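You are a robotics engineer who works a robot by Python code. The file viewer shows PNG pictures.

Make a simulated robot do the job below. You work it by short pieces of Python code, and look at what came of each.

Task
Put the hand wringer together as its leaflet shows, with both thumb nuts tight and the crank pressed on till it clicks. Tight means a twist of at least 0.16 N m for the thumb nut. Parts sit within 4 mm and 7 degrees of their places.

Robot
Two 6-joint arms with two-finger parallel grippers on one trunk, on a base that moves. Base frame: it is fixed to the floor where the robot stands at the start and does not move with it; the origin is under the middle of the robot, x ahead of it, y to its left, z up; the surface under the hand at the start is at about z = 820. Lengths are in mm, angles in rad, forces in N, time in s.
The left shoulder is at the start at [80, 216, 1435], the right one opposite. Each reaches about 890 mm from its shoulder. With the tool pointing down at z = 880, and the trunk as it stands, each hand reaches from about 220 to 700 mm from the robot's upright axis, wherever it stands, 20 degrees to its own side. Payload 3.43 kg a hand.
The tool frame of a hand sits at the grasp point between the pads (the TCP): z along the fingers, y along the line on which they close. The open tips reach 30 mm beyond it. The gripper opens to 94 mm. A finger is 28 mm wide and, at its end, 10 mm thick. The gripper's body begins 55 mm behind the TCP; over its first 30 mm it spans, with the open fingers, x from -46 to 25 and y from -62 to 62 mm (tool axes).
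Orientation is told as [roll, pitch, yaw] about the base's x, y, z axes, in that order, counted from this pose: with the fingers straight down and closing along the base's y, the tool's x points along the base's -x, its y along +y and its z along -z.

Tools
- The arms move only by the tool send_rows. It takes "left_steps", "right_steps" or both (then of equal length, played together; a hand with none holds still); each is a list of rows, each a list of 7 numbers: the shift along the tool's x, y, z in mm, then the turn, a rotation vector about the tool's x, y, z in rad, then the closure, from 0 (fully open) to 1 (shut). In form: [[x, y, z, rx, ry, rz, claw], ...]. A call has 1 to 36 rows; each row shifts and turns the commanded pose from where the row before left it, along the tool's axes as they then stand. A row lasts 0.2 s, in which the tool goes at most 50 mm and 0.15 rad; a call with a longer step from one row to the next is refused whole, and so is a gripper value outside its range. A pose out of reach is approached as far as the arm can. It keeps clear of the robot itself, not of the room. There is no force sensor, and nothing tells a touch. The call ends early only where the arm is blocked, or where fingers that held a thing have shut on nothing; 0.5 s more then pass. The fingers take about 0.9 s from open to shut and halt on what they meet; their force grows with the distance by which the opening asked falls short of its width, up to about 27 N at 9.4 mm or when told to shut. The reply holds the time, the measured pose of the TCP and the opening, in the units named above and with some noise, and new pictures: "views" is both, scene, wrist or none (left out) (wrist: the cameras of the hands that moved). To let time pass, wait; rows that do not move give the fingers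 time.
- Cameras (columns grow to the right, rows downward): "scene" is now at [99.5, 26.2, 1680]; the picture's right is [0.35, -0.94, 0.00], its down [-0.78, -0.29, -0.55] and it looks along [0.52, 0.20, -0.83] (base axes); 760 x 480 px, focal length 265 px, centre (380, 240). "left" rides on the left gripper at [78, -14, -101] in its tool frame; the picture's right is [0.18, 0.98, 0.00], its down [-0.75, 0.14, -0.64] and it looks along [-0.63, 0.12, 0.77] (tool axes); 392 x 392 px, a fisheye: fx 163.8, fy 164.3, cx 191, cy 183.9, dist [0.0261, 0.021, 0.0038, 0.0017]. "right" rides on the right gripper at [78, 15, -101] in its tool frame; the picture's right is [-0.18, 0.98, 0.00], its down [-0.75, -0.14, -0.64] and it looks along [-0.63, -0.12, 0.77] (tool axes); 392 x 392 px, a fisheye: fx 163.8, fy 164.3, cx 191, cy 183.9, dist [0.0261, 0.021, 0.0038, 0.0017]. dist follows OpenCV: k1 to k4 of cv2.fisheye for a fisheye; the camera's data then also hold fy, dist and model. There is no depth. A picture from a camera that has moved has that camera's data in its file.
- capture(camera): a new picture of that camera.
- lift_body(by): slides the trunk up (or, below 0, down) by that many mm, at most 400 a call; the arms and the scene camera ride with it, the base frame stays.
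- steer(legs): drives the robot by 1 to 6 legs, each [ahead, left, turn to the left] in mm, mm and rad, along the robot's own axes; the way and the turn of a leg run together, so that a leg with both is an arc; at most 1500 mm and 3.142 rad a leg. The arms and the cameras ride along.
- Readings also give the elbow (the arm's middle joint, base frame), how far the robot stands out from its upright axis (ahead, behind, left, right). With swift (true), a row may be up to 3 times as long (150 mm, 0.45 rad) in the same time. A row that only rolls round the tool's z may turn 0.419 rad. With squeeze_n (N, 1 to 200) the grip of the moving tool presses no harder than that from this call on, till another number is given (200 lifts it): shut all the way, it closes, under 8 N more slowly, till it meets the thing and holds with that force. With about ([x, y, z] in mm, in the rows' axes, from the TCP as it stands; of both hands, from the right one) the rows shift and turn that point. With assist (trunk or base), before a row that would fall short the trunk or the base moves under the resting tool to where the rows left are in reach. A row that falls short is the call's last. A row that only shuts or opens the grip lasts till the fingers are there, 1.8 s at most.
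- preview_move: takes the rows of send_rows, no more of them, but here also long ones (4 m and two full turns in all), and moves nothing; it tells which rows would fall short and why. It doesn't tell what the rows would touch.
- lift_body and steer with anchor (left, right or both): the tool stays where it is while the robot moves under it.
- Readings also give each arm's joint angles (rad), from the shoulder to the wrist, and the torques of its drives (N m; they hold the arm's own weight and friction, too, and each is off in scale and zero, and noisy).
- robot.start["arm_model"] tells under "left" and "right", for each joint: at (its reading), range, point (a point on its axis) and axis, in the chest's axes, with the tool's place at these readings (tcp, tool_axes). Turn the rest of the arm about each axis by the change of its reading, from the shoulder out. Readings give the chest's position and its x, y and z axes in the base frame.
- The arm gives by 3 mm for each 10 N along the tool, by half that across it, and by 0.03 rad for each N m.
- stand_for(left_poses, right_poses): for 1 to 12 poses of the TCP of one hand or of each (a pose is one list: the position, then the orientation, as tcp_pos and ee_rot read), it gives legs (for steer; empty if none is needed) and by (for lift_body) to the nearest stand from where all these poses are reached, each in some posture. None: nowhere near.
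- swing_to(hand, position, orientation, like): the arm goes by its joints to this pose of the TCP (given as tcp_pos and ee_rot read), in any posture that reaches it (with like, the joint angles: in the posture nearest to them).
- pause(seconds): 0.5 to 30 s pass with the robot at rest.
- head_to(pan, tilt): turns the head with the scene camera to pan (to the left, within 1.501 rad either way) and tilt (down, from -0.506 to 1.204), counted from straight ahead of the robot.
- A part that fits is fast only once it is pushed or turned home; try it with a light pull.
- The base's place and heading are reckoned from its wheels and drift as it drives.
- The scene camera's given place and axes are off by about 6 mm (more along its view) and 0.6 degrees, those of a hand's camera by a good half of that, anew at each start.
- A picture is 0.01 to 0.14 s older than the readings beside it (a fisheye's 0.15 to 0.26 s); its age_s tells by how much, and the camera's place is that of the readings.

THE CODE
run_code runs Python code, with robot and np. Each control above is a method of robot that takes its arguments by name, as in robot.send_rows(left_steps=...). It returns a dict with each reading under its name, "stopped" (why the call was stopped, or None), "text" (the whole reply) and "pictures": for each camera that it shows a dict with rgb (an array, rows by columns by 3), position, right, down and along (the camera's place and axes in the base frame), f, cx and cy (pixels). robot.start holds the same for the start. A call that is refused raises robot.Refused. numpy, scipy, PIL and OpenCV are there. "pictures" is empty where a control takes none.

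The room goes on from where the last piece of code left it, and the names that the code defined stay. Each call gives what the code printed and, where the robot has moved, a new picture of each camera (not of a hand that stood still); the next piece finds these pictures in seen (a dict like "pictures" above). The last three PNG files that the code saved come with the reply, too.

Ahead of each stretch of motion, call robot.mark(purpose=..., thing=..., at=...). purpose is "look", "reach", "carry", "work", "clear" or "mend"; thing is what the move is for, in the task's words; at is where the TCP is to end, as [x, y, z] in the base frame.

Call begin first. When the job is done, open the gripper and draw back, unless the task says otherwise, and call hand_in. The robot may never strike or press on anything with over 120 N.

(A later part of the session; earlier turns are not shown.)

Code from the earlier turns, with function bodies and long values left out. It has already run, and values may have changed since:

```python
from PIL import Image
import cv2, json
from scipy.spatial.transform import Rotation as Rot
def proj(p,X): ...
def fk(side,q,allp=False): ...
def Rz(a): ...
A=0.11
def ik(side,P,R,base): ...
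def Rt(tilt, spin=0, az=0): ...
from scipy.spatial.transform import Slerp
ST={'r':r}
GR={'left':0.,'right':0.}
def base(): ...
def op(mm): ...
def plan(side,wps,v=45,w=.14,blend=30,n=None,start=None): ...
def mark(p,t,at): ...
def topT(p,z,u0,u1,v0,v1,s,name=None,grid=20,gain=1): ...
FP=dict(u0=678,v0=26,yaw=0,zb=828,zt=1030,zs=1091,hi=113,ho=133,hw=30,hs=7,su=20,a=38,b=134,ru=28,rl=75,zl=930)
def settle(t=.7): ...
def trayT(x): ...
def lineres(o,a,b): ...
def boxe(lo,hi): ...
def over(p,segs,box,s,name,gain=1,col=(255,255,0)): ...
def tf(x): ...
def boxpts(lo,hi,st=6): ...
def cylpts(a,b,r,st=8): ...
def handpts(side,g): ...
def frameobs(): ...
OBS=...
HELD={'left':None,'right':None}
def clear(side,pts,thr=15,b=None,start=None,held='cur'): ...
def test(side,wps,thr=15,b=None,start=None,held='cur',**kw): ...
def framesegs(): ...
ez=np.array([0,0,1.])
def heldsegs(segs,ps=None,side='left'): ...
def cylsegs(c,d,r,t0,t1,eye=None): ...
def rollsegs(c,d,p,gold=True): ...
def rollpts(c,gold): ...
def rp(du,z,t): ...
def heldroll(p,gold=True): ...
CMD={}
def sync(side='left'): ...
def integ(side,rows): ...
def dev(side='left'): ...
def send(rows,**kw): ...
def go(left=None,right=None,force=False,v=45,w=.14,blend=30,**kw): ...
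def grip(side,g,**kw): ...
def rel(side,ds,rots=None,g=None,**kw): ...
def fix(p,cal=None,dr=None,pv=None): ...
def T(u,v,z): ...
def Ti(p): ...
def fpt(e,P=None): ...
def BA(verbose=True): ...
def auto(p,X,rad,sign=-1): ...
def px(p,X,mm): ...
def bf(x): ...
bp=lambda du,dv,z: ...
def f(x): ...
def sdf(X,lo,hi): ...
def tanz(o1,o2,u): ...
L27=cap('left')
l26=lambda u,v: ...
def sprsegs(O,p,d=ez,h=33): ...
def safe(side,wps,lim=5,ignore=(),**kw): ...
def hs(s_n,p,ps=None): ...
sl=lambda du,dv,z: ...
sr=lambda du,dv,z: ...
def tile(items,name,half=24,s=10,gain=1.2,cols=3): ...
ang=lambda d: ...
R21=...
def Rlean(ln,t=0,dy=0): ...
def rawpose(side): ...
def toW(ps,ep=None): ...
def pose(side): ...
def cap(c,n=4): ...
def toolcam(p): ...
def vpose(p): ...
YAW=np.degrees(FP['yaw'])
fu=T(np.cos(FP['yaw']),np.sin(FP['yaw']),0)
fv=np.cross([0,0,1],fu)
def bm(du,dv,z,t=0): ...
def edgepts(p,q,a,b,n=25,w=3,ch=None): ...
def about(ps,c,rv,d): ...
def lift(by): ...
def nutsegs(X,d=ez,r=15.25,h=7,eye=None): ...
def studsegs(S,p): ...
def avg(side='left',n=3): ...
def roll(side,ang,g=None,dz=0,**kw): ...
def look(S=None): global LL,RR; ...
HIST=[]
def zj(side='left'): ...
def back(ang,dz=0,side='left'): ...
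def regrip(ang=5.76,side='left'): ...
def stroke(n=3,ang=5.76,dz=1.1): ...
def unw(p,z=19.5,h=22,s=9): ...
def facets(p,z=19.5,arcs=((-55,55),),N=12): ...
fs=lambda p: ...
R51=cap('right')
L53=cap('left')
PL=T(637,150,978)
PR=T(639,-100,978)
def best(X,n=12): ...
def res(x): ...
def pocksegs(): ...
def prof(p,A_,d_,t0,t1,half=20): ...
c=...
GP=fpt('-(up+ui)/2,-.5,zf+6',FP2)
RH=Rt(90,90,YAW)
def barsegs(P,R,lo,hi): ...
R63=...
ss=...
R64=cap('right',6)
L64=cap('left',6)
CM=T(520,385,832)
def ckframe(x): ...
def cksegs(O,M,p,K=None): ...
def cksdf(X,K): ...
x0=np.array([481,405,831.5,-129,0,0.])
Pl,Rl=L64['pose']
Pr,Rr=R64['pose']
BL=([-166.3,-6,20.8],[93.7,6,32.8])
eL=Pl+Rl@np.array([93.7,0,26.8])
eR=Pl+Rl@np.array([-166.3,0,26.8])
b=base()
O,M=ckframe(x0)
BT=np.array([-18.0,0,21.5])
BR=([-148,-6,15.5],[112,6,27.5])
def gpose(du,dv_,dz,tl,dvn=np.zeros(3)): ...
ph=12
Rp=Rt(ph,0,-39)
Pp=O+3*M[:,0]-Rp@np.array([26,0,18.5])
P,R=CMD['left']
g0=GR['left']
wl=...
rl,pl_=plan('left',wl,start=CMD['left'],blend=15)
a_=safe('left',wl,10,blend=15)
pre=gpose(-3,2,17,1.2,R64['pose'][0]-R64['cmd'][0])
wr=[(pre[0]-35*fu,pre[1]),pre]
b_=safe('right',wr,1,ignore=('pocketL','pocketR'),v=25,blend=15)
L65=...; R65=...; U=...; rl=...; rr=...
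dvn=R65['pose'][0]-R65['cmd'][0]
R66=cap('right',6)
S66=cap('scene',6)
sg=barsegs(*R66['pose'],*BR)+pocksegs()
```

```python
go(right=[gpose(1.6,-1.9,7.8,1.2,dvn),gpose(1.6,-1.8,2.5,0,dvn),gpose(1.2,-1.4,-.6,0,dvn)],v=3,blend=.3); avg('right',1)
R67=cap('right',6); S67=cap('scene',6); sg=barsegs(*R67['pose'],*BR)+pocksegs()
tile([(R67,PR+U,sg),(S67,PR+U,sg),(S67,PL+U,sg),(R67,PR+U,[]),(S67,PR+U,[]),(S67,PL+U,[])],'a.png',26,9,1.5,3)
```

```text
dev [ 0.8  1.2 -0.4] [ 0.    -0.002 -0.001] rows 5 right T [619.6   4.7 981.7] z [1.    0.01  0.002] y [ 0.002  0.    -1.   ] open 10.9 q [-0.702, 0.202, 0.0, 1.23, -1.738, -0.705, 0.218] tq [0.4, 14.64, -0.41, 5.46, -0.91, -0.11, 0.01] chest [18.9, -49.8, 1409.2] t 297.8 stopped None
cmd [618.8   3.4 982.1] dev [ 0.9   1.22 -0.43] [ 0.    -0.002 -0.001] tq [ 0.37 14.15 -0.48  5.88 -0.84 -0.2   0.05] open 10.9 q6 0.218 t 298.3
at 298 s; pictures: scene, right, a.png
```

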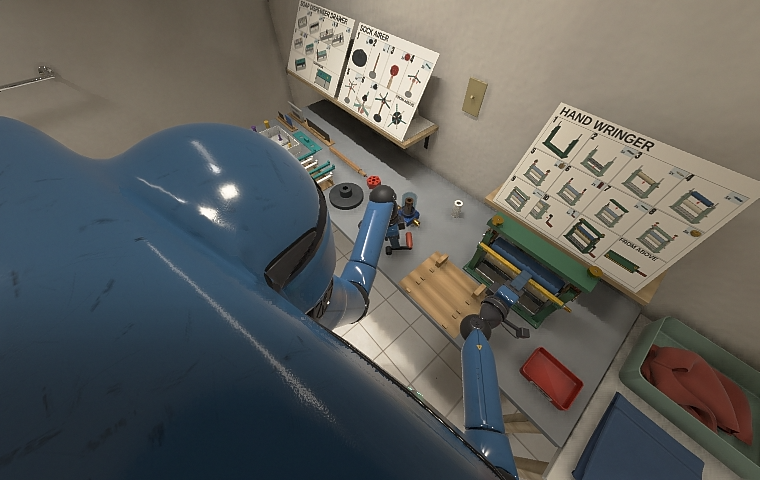

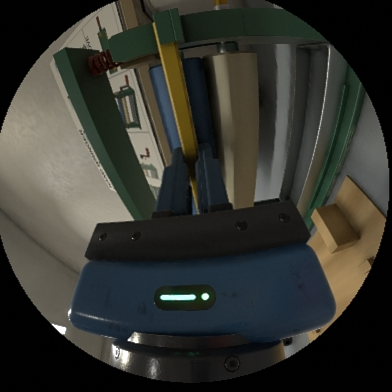

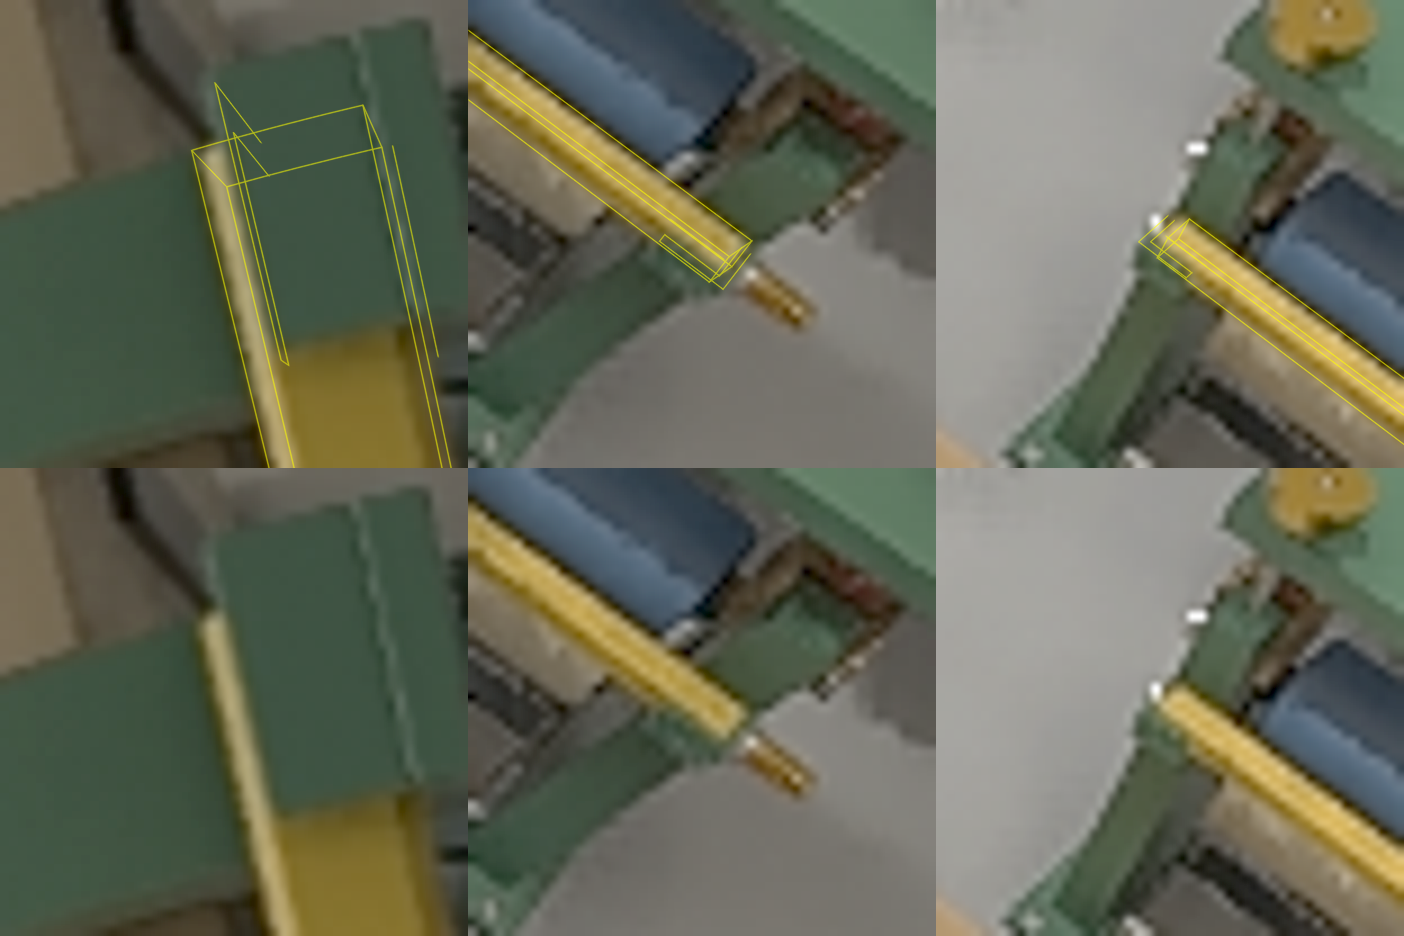

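```python
CK=dict(rh=11,lh=24.5,ta=6,wa=14,Rc=85,rg=11,lg=70)
x1=np.array([481.6,404.6,832,-129.3,0,0.]); O,M=ckframe(x1)
tile([(L65,CM,cksegs(O,M,L65)),(L65,CM,[])],'a.png',50,8,1.6,2)
topT(fix(L65),839,450,610,330,430,6,'b.png',10,1.6)
b=base()
for ph_ in (5,12,20):
    Rf=Rt(90-ph_,180,YAW); Pf=T(676.5,-140.5,935)-Rf@np.array([26,0,18.5])
    print(ph_,'place',ik('left',Pf,Rf,b)[0][:2],ik('left',Pf-40*fv,Rf,b)[0][1],clear('left',[(Pf,Rf,op(6))],40,b,(Pf-40*fv,Rf),None))
print(OBS['scrap'],OBS['tub'],OBS['side'],OBS['axleR'],OBS['fbase'])
```

```text
5 place (array([-0.707,  0.511,  0.   ,  0.567, -1.972, -0.793, -0.951]), np.float64(0.5323027084157932)) -0.09989453870114288 {('body', 'pocketR'): (33.3, 0), ('body', 'scrap'): (19.7, 0), ('wrist', 'scrap'): (22.9, 0), ('fingers', 'axleR'): (4.6, 0), ('fingers', 'postR'): (13.9, 0), ('fingers', 'prongNR'): (13.9, 0), ('fingers', 'prongFR'): (19.2, 0), ('fingers', 'pocketR'): (36.3, 0)}
12 place (array([-0.706,  0.43 ,  0.   ,  0.806, -1.643, -0.701, -1.297]), np.float64(0.770761114120182)) 0.5139935805412883 {('body', 'pocketR'): (27.3, 0), ('body', 'scrap'): (29.9, 0), ('fingers', 'axleR'): (4.0, 0), ('fingers', 'postR'): (13.9, 0), ('fingers', 'prongNR'): (13.9, 0), ('fingers', 'prongFR'): (19.3, 0), ('fingers', 'pocketR'): (30.3, 0)}
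20 place (array([-0.698,  0.394,  0.   ,  0.968, -1.275, -0.695, -1.663]), np.float64(0.9333819446992044)) 0.7473007333812178 {('body', 'pocketR'): (21.7, 0), ('fingers', 'axleR'): (3.1, 0), ('fingers', 'postR'): (13.9, 0), ('fingers', 'prongNR'): (13.9, 0), ('fingers', 'prongFR'): (19.6, 0), ('fingers', 'pocketR'): (23.4, 0)}
([490, -290, 819], [600, -140, 850]) ([690, -700, 790], [950, -342, 880]) ([380, -1500, 700], [960, -318, 825]) ([669, -140, 928], [684, -100, 990]) ([631, -117, 810], [721, 168, 829])
at 298 s; pictures: a.png, b.png
```

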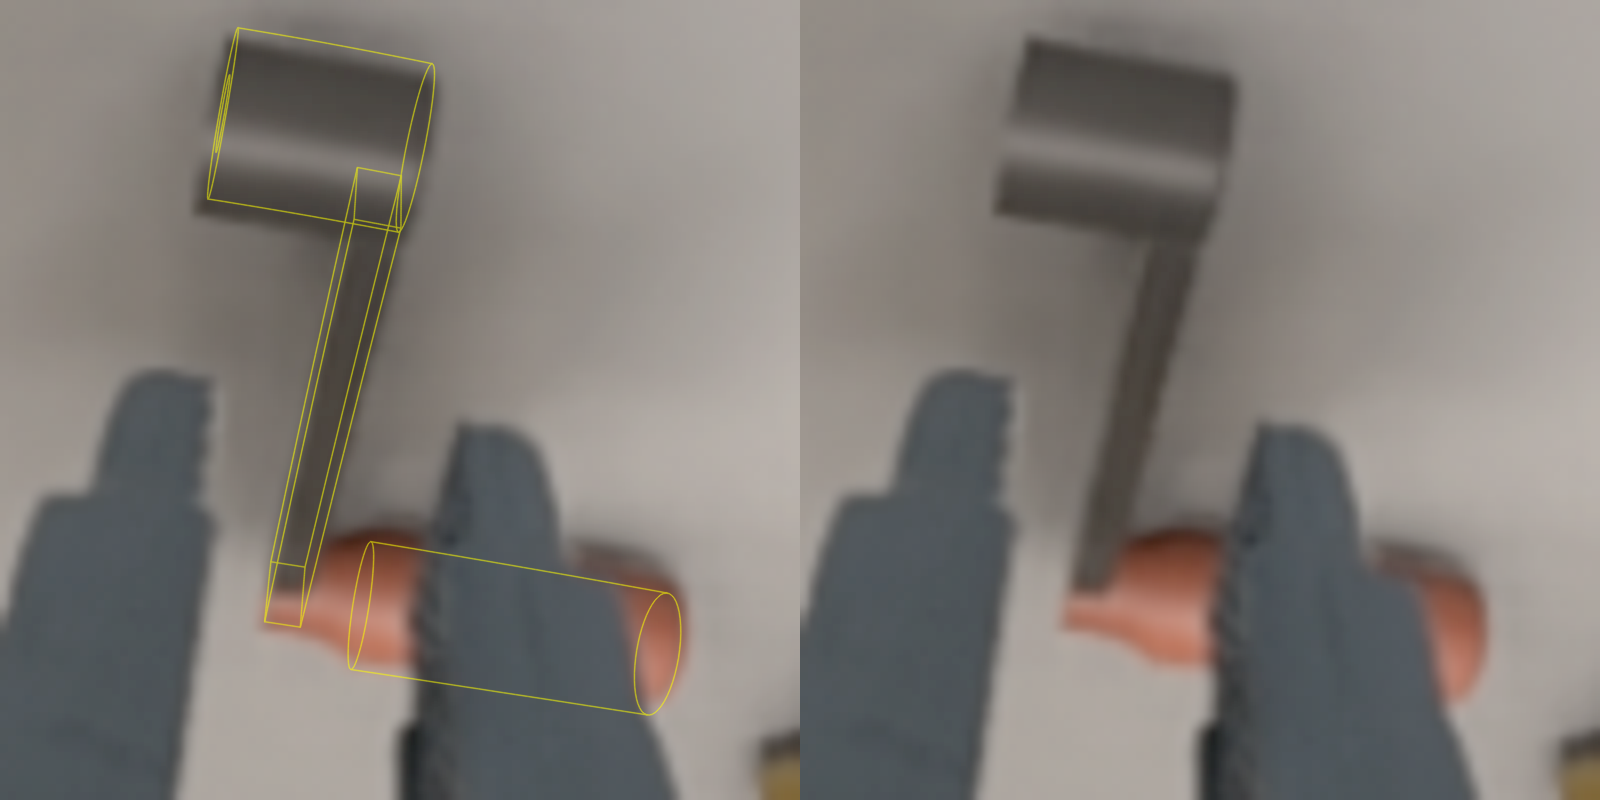

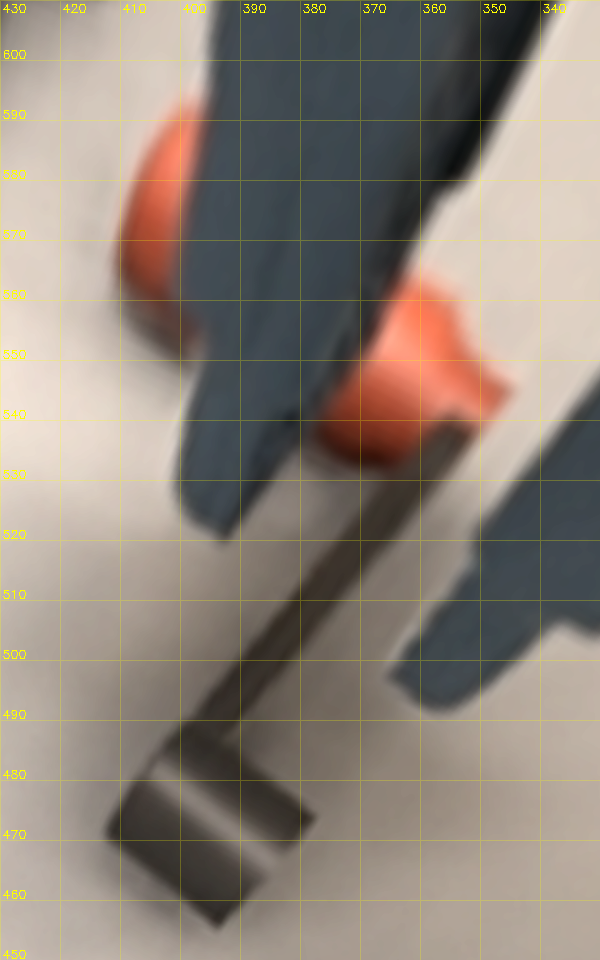

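```python
CK=dict(rh=11,lh=25.5,ta=6,wa=14,Rc=83,rg=11,lg=70); O=O+1.6*M[:,1]+.2*M[:,0]
OBS.pop('crank',None); OBS['guard']=([631,-106,975],[646,156,987]); HELD['right']=None
HT=np.array([26.5,0,18.5]); Rp=Rt(12,0,-39.3); Pp=O+3*M[:,0]-Rp@HT; dvl=L65['pose'][0]-L65['cmd'][0]; print(Ti(Pp),Ti(dvl))
P,R=CMD['right']; RO=Rt(14,-10,35); PO_=T(695,-225,1050)
g0=GR['right']; GR['right']=op(30)
wr=[(P-45*fu,RH,op(30)),(T(590,-150,1015),Rt(55,48,8)),(T(640,-222,1040),Rt(30,14,18)),(PO_,RO)]
ok=safe('right',wr,4,blend=20); rr,pr_=plan('right',wr,start=CMD['right'],blend=20); GR['right']=g0
print([ik('right',p,R_,base())[0][0].round(2).tolist() for p,R_,_ in pr_[::4]])
wl=[(Pp-dvl,Rp,op(24))]; ok2=safe('left',wl,5,ignore=('table',))
if ok and ok2:
    mark('work','guard bar',P); rel('right',[-2*ez]); 
    mark('clear','guard bar',PO_); send({'right':[[0,-1,0,0,0,0,op(14)],[0,0,0,0,0,0,op(30)]]}); R68=cap('right')
    mark('reach','crank',Pp); go(wl,wr,blend=20); settle(.5); L69=cap('left',6); R69=cap('right',6); S69=cap('scene',6)
    gs=barsegs(GP,Rz(A+FP['yaw']),[-6,-130.7,-6],[6,130.7,6])+pocksegs()
    tile([(R68,PR,[]),(S69,PR,gs),(S69,PL,gs),(R69,PR,gs),(S69,PL,[]),(L69,O+12*M[:,1],cksegs(O,M,L69))],'a.png',30,8,1.5,3)
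```

```text
[497.893 387.129 855.605] [-1.473 -2.122  0.239]
right reach (0.217, 15, 16) {('fingers', 'cream'): (8.5, 0), ('fingers', 'blue'): (8.5, 0), ('fingers', 'guard'): (7.9, 0), ('fingers', 'pocketR'): (15.6, 5)}
[[-0.73, 0.15, 0.0, 1.3, -1.71, -0.73, 0.18], [-0.57, -0.02, 0.0, 1.76, -0.84, -0.74, -0.34], [-0.24, 0.04, 0.0, 1.96, -0.09, -1.11, -0.67], [-0.04, 0.35, 0.0, 1.77, 0.14, -1.61, -0.49]]
left reach (0.354, 0, 2) {('fingers', 'table'): (1.1, 1)}
dev [0.6 1.1 1.3] [ 0.002 -0.006 -0.001] rows 1 right T [619.3   4.5 981.4] z [1.    0.01  0.006] y [ 0.006  0.002 -1.   ] open 10.9 q [-0.7, 0.202, 0.0, 1.225, -1.751, -0.703, 0.23] tq [0.52, 11.68, -0.55, 3.39, -0.12, -0.18, 0.03] chest [18.6, -49.6, 1409.3] t 298.7 stopped None
dev [ 0.2  0.8 -1.7] [-0.001 -0.003 -0.002] rows 2 right T [618.9   4.2 979.4] z [1.    0.009 0.003] y [ 0.003 -0.001 -1.   ] open 29.6 q [-0.7, 0.202, 0.0, 1.222, -1.752, -0.703, 0.23] tq [0.41, 14.97, -0.48, 6.05, -0.85, -0.24, -0.1] chest [19.1, -49.8, 1409.2] t 299.7 stopped None
dev [-1.9 -0.8  2.7] [ 0.002 -0.004  0.007] rows 16 left T [497.5 388.4 858.1] z [ 0.165 -0.129 -0.978] y [0.628 0.778 0.004] open 26.3 q [0.592, 0.257, 0.0, 1.4, 0.201, -1.59, -1.262] tq [0.96, 14.18, -0.59, 8.67, 0.31, -0.07, 0.1] chest [19.1, -49.9, 1409.2] t 303.4 stopped None
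dev [-0.1 -0.6  0.1] [ 0.     0.004 -0.001] rows 16 right T [ 694.9 -225.6 1050.1] z [ 0.195  0.139 -0.971] y [-0.426  0.904  0.044] open 29.6 q [-0.024, 0.681, 0.0, 1.316, 0.138, -1.796, -0.368] tq [0.08, 20.8, -0.6, 5.43, -0.09, 0.32, -0.01] chest [19.1, -49.9, 1409.2] t 303.4 stopped None
at 304 s; pictures: scene, right, left, a.png
```

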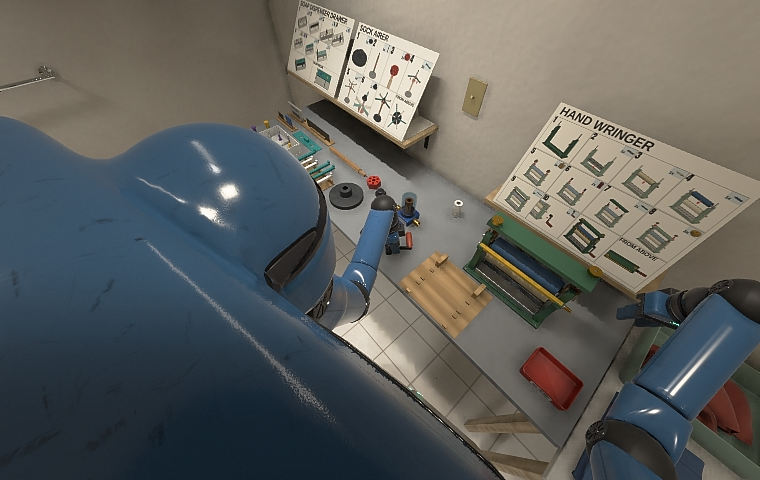

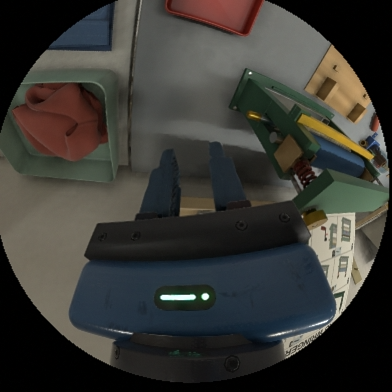

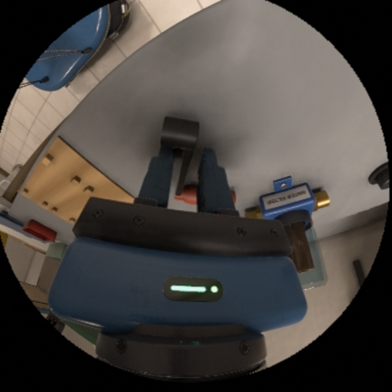

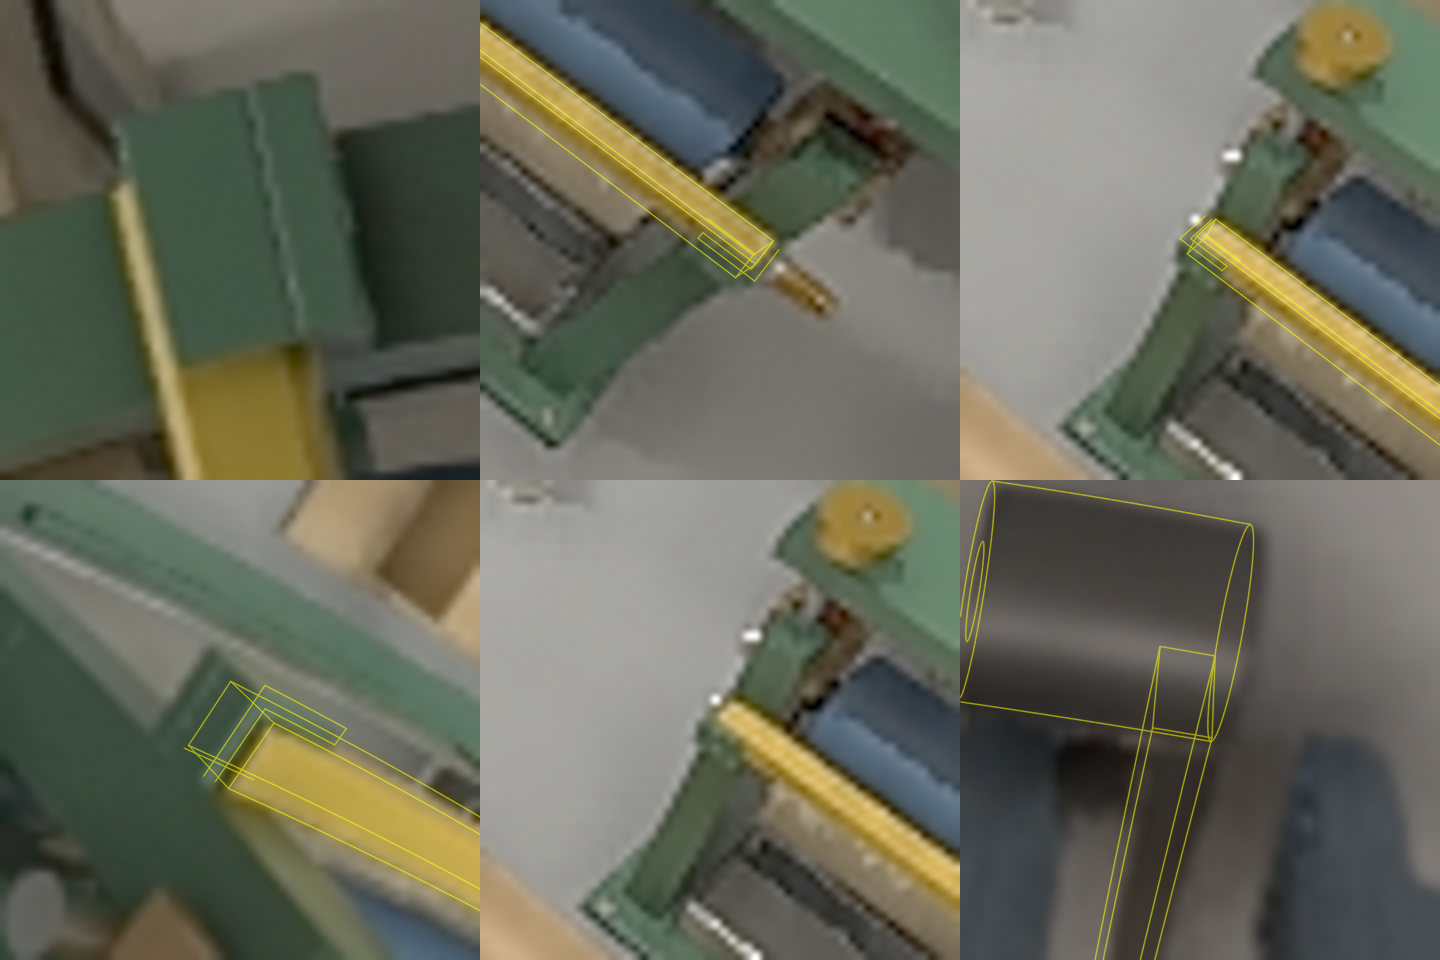

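```python
P,R=L69['pose']; print(Ti(P),R.T@(O-P))
grip('left',1.0,squeeze_n=200); settle(.5); L70=cap('left',8)
P,R=L70['pose']; OT=R.T@(O-P); MT=R.T@M; print(Ti(P),OT,MT.round(3))
tile([(L70,O+25*M[:,1],cksegs(O,M,L70)),(L70,O+25*M[:,1],[])],'a.png',50,8,1.7,2)
TP=T(676.5,-138,935)
def tipsegs(TP,p): return cylsegs(TP,fv,4.8,0,18.5,fix(p)['position'])+cylsegs(TP,fv,6,18.5,30,fix(p)['position'])
tile([(p,TP+10*fv,tipsegs(TP,p)) for p in (R69,R51,R63,L53,HIST[-1][0],R21,L27,S69)],'b.png',16,11,1.4,4)
```

```text
[499.874 387.432 856.466] [27.971  1.555 19.087]
dev [-0.6 -0.2  1.2] [ 0.003 -0.002 -0.001] rows 1 left T [498.8 389.1 856.6] z [ 0.162 -0.129 -0.978] y [0.634 0.773 0.003] open 6.2 q [0.593, 0.26, 0.0, 1.395, 0.201, -1.59, -1.271] tq [0.26, 14.57, -0.77, 7.94, 0.4, 0.03, 0.05] chest [18.5, -50.4, 1409.5] t 304.6 stopped None
[499.569 387.205 856.872] [27.981  1.802 19.491] [[-0.002 -0.978 -0.208]
 [-1.     0.002  0.002]
 [-0.001  0.208 -0.978]]
at 305 s; pictures: scene, left, a.png, b.png
```

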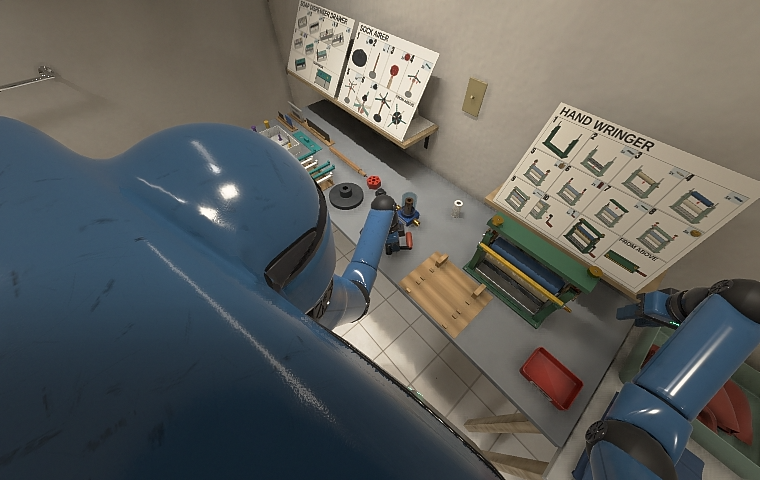

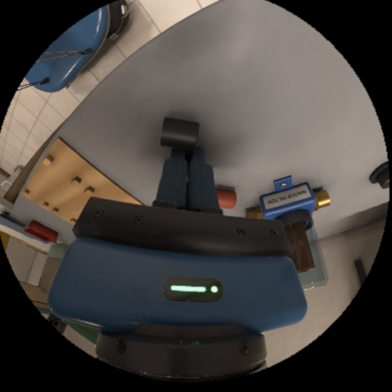

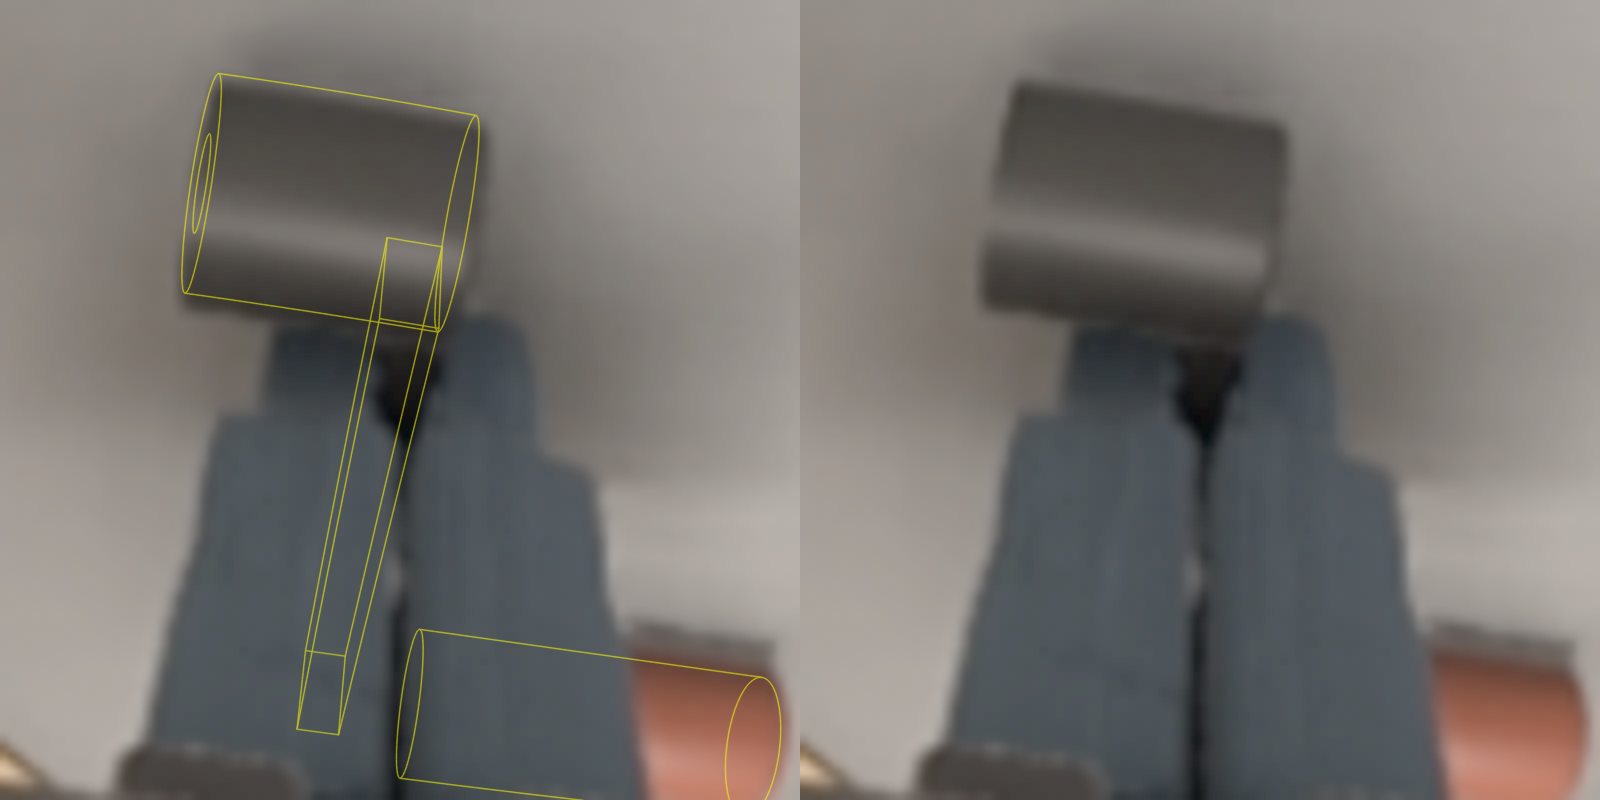

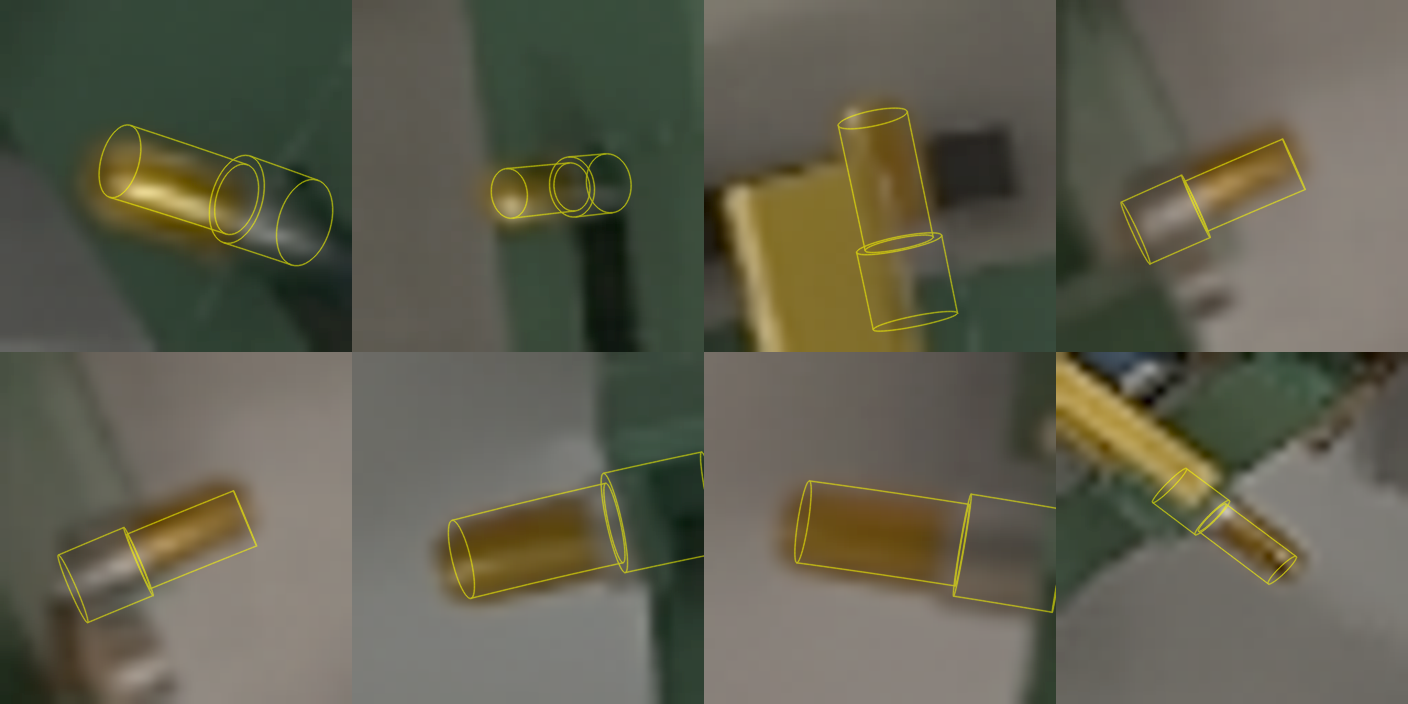

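```python
CK.update(rh=11.2,lh=26.2); OT=np.array([26.8,2.9,19.5]); MT=np.array([[0,-.978,-.208],[-1,0,0],[0,.208,-.978]]); MT=Rot.from_matrix(MT).as_matrix()
hp=np.vstack([cylpts([0,0,0],[26.2,0,0],11.2,5),boxpts([0,0,-7],[6,83,7],6),cylpts([6,83,0],[-65,83,0],11,5)]); HELD['left']=hp@MT.T+OT
TP=T(677.8,-139.3,934.7); Rf=Rt(78,180,YAW); print((Rz(A).T@Rf@MT).round(3))
BF=OT+26.2*MT[:,0]
def cpose(gap,du=0,dz=0,dvn=np.zeros(3)): return TP-gap*fv+du*fu+dz*ez-Rf@BF-dvn,Rf
OBS['axleR']=([671,-122,928],[684,-100,990]); OBS['pin']=([672.5,-139.5,929.5],[683,-120,940])
P,R=CMD['left']; pre=cpose(7,dvn=T(-.5,-1.3,.5)); sl=Slerp([0,1],Rot.from_matrix([R,Rf])); f=lambda t:sl(t).as_matrix()
wl=[(P+55*ez,R),(T(490,250,985),f(.33)),(T(520,0,985),f(.8)),(T(585,-178,955),Rf),(pre[0]-12*fu-4*fv+6*ez,Rf),pre]
pts=test('left',wl,35,blend=25); print(Ti(pre[0]))
print(np.array([ik('left',p,R_,base())[0][0] for p,R_,_ in pts[::2]]).round(2))
from scipy.spatial import cKDTree
Pr,Rr=CMD['right']; Wr=np.vstack(list(handpts('right',GR['right']).values()))@Rr.T+Pr
bb=base(); pp=np.array(fk('right',ik('right',Pr,Rr,bb)[0][0],True)[2])@Rz(bb[2]).T+[bb[0],bb[1],bb[3]]; Wr=np.vstack([Wr,cylpts(pp[3],pp[5],55,15),cylpts(pp[1],pp[3],70,15)]); tr=cKDTree(Wr)
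print([round(tr.query(np.vstack(list(handpts('left',1).values())+[HELD['left']])@R_.T+p)[0].min()) for p,R_,_ in pts])
```

```text
[[-0.01  0.   -1.  ]
 [ 1.    0.   -0.01]
 [ 0.   -1.   -0.  ]]
reach (0.263, 1, 24) clear {('fingers', 'table'): (7.9, 0), ('load', 'table'): (4.4, 0), ('load', 'filtb'): (17.1, 0), ('load', 'pocketR'): (22.5, 20), ('fingers', 'pocketR'): (28.7, 20), ('load', 'guard'): (26.4, 20), ('fingers', 'guard'): (33.9, 20), ('load', 'scrap'): (31.1, 21), ('fingers', 'pin'): (13.0, 23), ('load', 'axleR'): (23.0, 23), ('load', 'pin'): (6.6, 23), ('body', 'pocketR'): (27.4, 23), ('body', 'scrap'): (28.5, 23), ('fingers', 'axleR'): (28.1, 23)}
[ 653.971 -168.555  912.04 ]
[[ 0.6   0.27  0.    1.45  0.2  -1.65 -1.26]
 [ 0.51  0.19  0.    1.7   0.13 -1.74 -1.3 ]
 [ 0.37  0.08  0.    1.9  -0.   -1.7  -1.39]
 [ 0.2  -0.01  0.    2.05 -0.15 -1.63 -1.48]
 [-0.   -0.09  0.    2.13 -0.32 -1.53 -1.52]
 [-0.22 -0.13  0.    2.1  -0.51 -1.41 -1.52]
 [-0.42 -0.14  0.    2.04 -0.7  -1.31 -1.53]
 [-0.58 -0.13  0.    1.95 -0.87 -1.22 -1.56]
 [-0.71 -0.09  0.    1.84 -1.02 -1.13 -1.62]
 [-0.8   0.05  0.    1.59 -1.16 -1.03 -1.63]
 [-0.85  0.23  0.    1.27 -1.33 -0.91 -1.61]
 [-0.78  0.45  0.    0.8  -1.6  -0.77 -1.33]]
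[546, 533, 507, 477, 443, 405, 369, 335, 298, 263, 231, 202, 175, 152, 134, 118, 105, 89, 76, 71, 69, 68, 71, 80]
at 305 s; pictures: none, as the robot has not moved
```

```python
rows,_=plan('left',wl,start=CMD['left'],blend=25); pv_=robot.preview_move(left_steps=rows); print(pv_['text'])
```

```text
every row is in reach
at 305 s; pictures: scene
```

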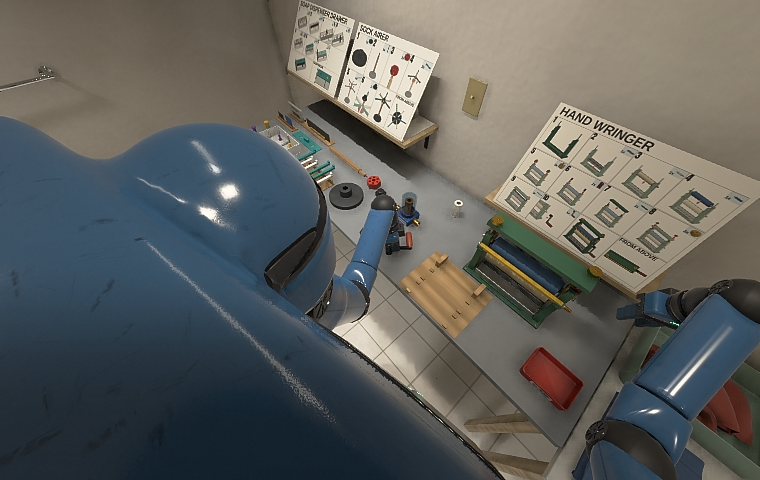

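```python
mark('carry','crank',pre[0]); go(wl,blend=25); settle(.6); L71=cap('left',8); R71=cap('right',8); S71=cap('scene',8)
def ckview(Lp,Rp_,Sp,name='a.png'):
    P,R=Lp['pose']; O_,M_=P+R@OT,R@MT; X=TP-8*fv
    tile([(p,X,cksegs(O_,M_,p)+tipsegs(TP,p)) for p in (Lp,Rp_,Sp)]+[(p,X,[]) for p in (Lp,Rp_,Sp)],name,36,7,1.6,3)
ckview(L71,R71,S71); print(Ti(L71['pose'][0]-L71['cmd'][0]))
```

```text
dev [ 0.4 -0.1  2.2] [ 0.002 -0.004 -0.002] rows 24 left T [ 654.4 -168.6  914.2] z [ 0.979  0.009 -0.204] y [ 0.009 -1.    -0.002] open 6.1 q [-0.75, 0.525, 0.0, 0.644, -1.7, -0.75, -1.203] tq [0.44, 19.14, -1.0, 8.23, -0.92, -0.49, 0.15] chest [18.7, -50.6, 1409.5] t 311.0 stopped None
[ 1.178 -0.747  1.85 ]
at 312 s; pictures: scene, left, a.png
```

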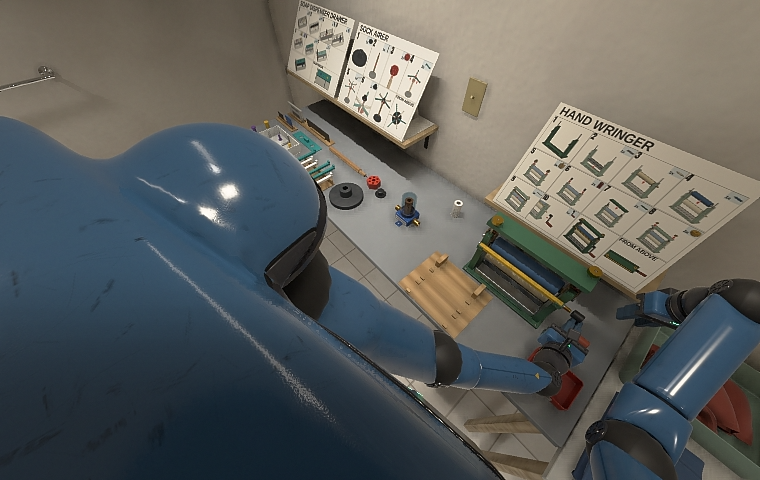

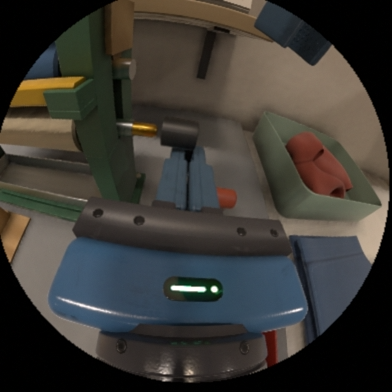

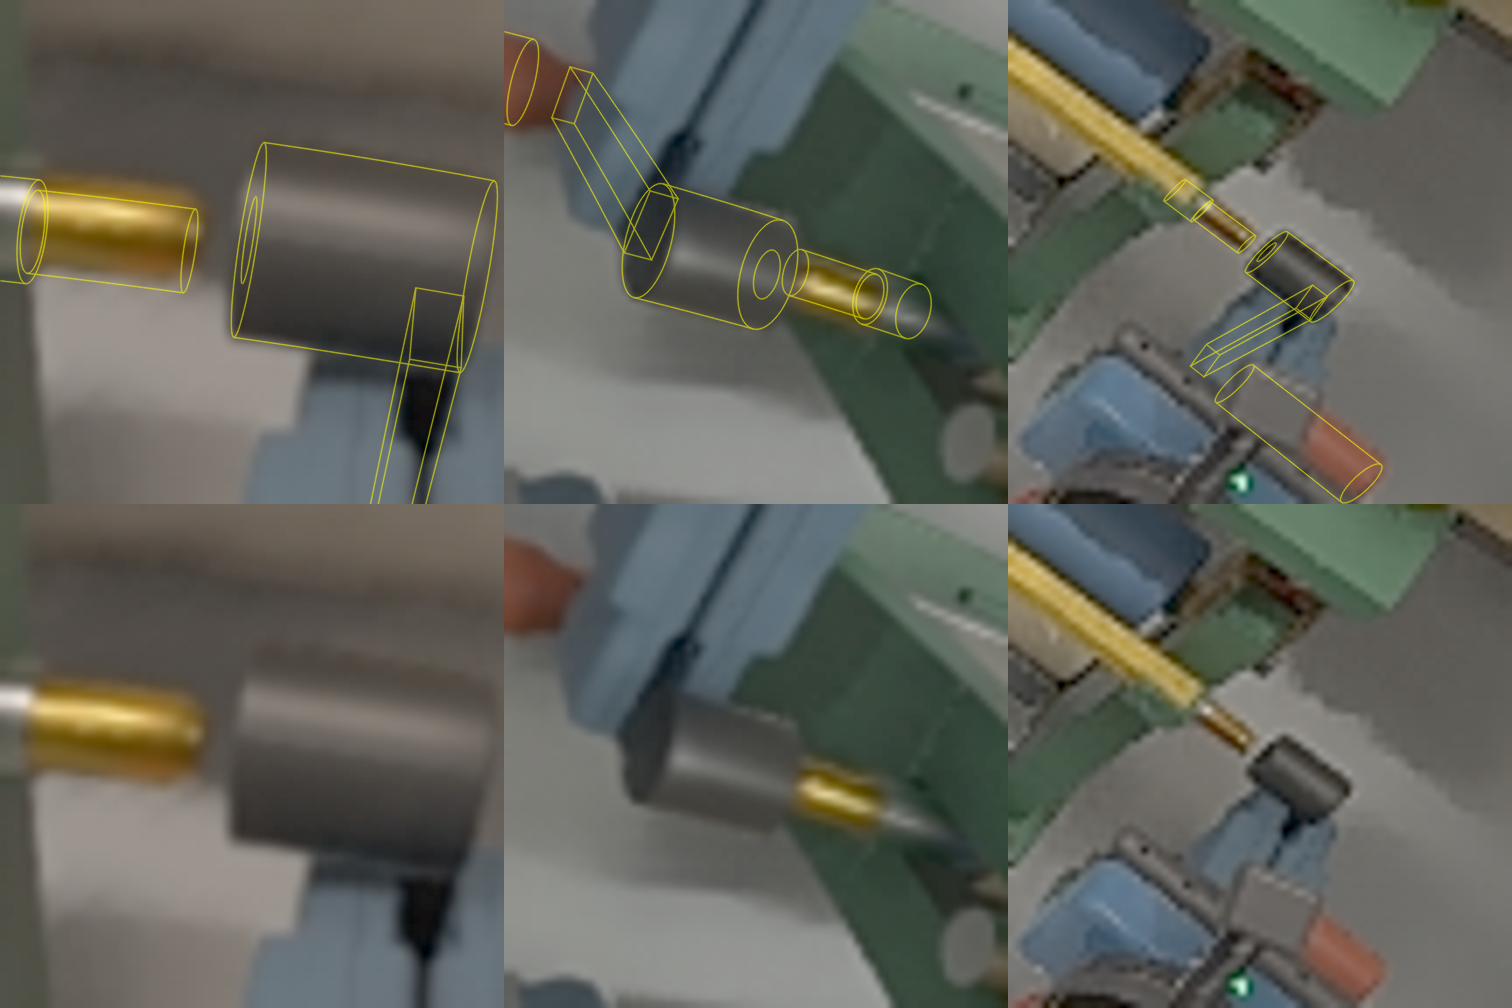

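```python
def edges2(p,t0,t1,r,ch=None):
    global ss
    ss,pr,el=prof(p,TP,fv,t0,t1,22); g_=np.linalg.norm(np.gradient(pr,axis=0),axis=1) if ch is None else np.abs(np.gradient(pr@ch))
    a=c(g_*(abs(ss+r-.7)<2.8)); b_=c(g_*(abs(ss-r-.7)<2.8)); return (a+b_)/2,(b_-a)/2
def nrm(p):
    w=fix(p)['position']-TP; w-=fv*(w@fv); w/=np.linalg.norm(w); n=np.cross(fv,w); n*=np.sign(n[2]); return np.array([n@fu,n[2]])
Am=[];bm=[]
for nm,p,tp,th in (('L',L71,(4,15),(-28,-10)),('R',R71,(6,16),(-24,-10)),('S',S71,(4,15),(-28,-10))):
    e1=edges2(p,*tp,4.9,np.array([1,0,-1.])); e2=edges2(p,*th,11.2); print(nm,nrm(p).round(2),'pin',np.round(e1,2),'hub',np.round(e2,2),'diff',round(e1[0]-e2[0],2)); Am.append(nrm(p)); bm.append(e1[0]-e2[0])
print(np.linalg.lstsq(np.array(Am),np.array(bm),rcond=None)[0], np.linalg.solve(Am[:2],bm[:2]))
P,R=L71['pose']; h_=P+R@BF-TP; print('hub by kinematics',round(h_@fu,2),round(h_@fv,2),round(h_[2],2),'along nL',nrm(L71)@[h_@fu,h_[2]])
def rect(p,s=12):
    q=fix(p); n2=nrm(p); n=n2[0]*fu+n2[1]*ez; yy,xx=np.mgrid[18:-18:-1/s,32:-40:-1/s]; uv=proj(q,TP+xx[...,None]*fv+yy[...,None]*n).astype(np.float32)
    im=cv2.remap(p['rgb'],uv[...,0],uv[...,1],cv2.INTER_LANCZOS4); im=np.clip(255*(im/200.)**(1/1.4),0,255).astype(np.uint8)
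    for k in (-11.2,-5,0,5,11.2): im[int((18-k)*s),::6]=(0,255,255)
    return im
Image.fromarray(np.vstack([rect(p) for p in (L71,R71,S71)])).save('a.png')
```

```text
L [0.58 0.82] pin [0.99 4.6 ] hub [0.25 9.2 ] diff 0.74
R [0.93 0.37] pin [0.68 4.44] hub [ 2.07 11.16] diff -1.39
S [0.78 0.63] pin [1.26 4.92] hub [ 2.23 11.46] diff -0.97
[-2.737  2.554] [-2.567  2.718]
hub by kinematics 1.59 -6.51 1.49 along nL 2.138710973066354
at 312 s; pictures: a.png
```

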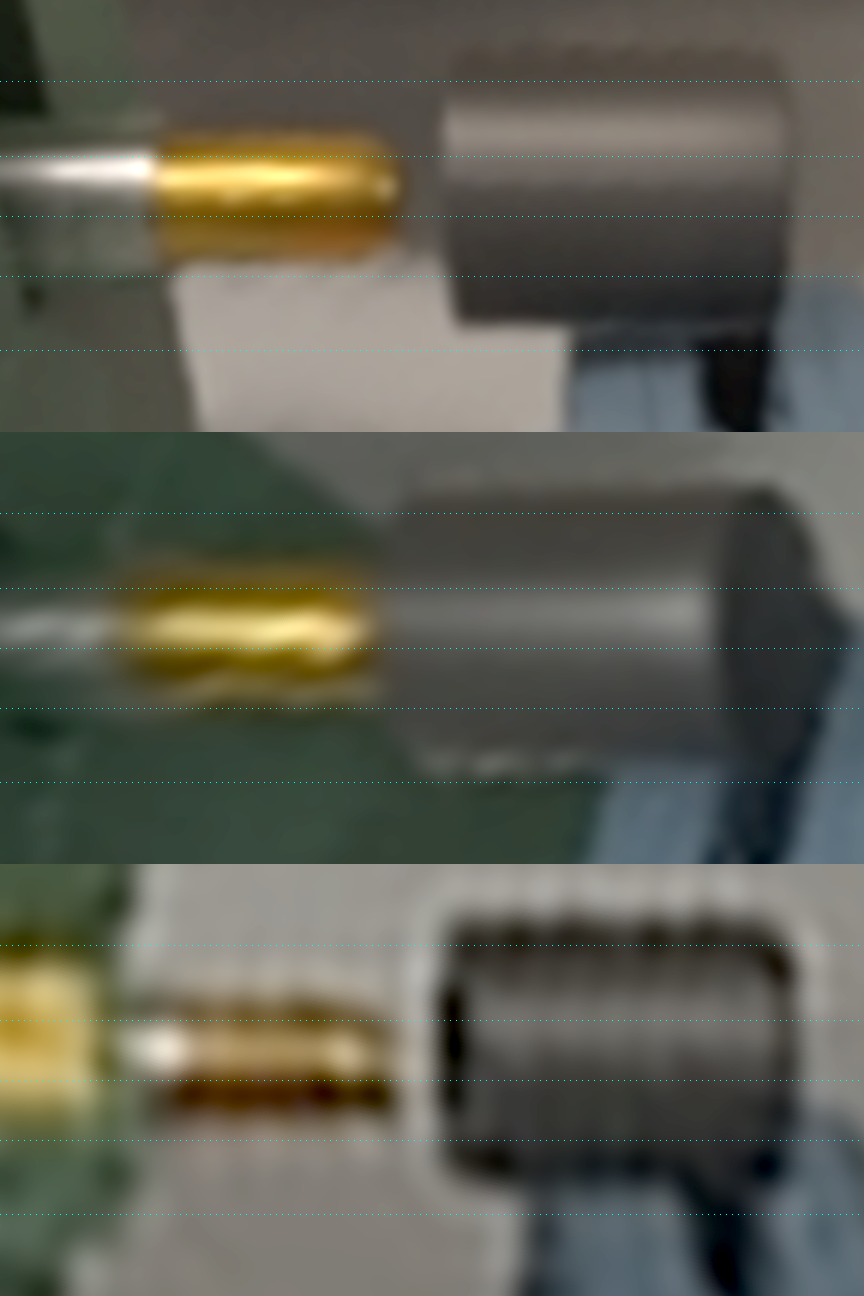

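```python
d0,w0,tq0=avg(n=2)
def force():
    r=ST['r']; return round((r['left_joint torques'][0]-tq0[0])/.585,1)
mark('work','crank',cpose(-19)[0])
rel('left',[-.85*fu-.25*ez+2*fv,4*fv,4*fv,4*fv,3*fv]); print('F',force())
settle(.5); L72=cap('left',8); R72=cap('right',8); S72=cap('scene',8)
Image.fromarray(np.vstack([rect(p) for p in (L72,R72,S72)])).save('a.png')
```

```text
cmd [ 654.  -168.6  912. ] dev [ 0.47 -0.18  2.31] [ 0.002 -0.003  0.004] tq [ 0.545 19.045 -0.695  8.49  -0.795 -0.515  0.1  ] open 6.1 q6 -1.203 t 312.6
dev [ 1.7 -1.   2. ] [ 0.002 -0.004  0.001] rows 5 left T [ 654.6 -152.6  913.8] z [ 0.979  0.012 -0.204] y [ 0.012 -1.    -0.002] open 6.1 q [-0.726, 0.464, 0.0, 0.749, -1.665, -0.724, -1.264] tq [1.15, 18.5, -1.14, 8.67, -0.89, -0.55, 0.03] chest [18.9, -50.7, 1409.5] t 313.9 stopped None
F 1.0
at 314 s; pictures: scene, left, a.png
```

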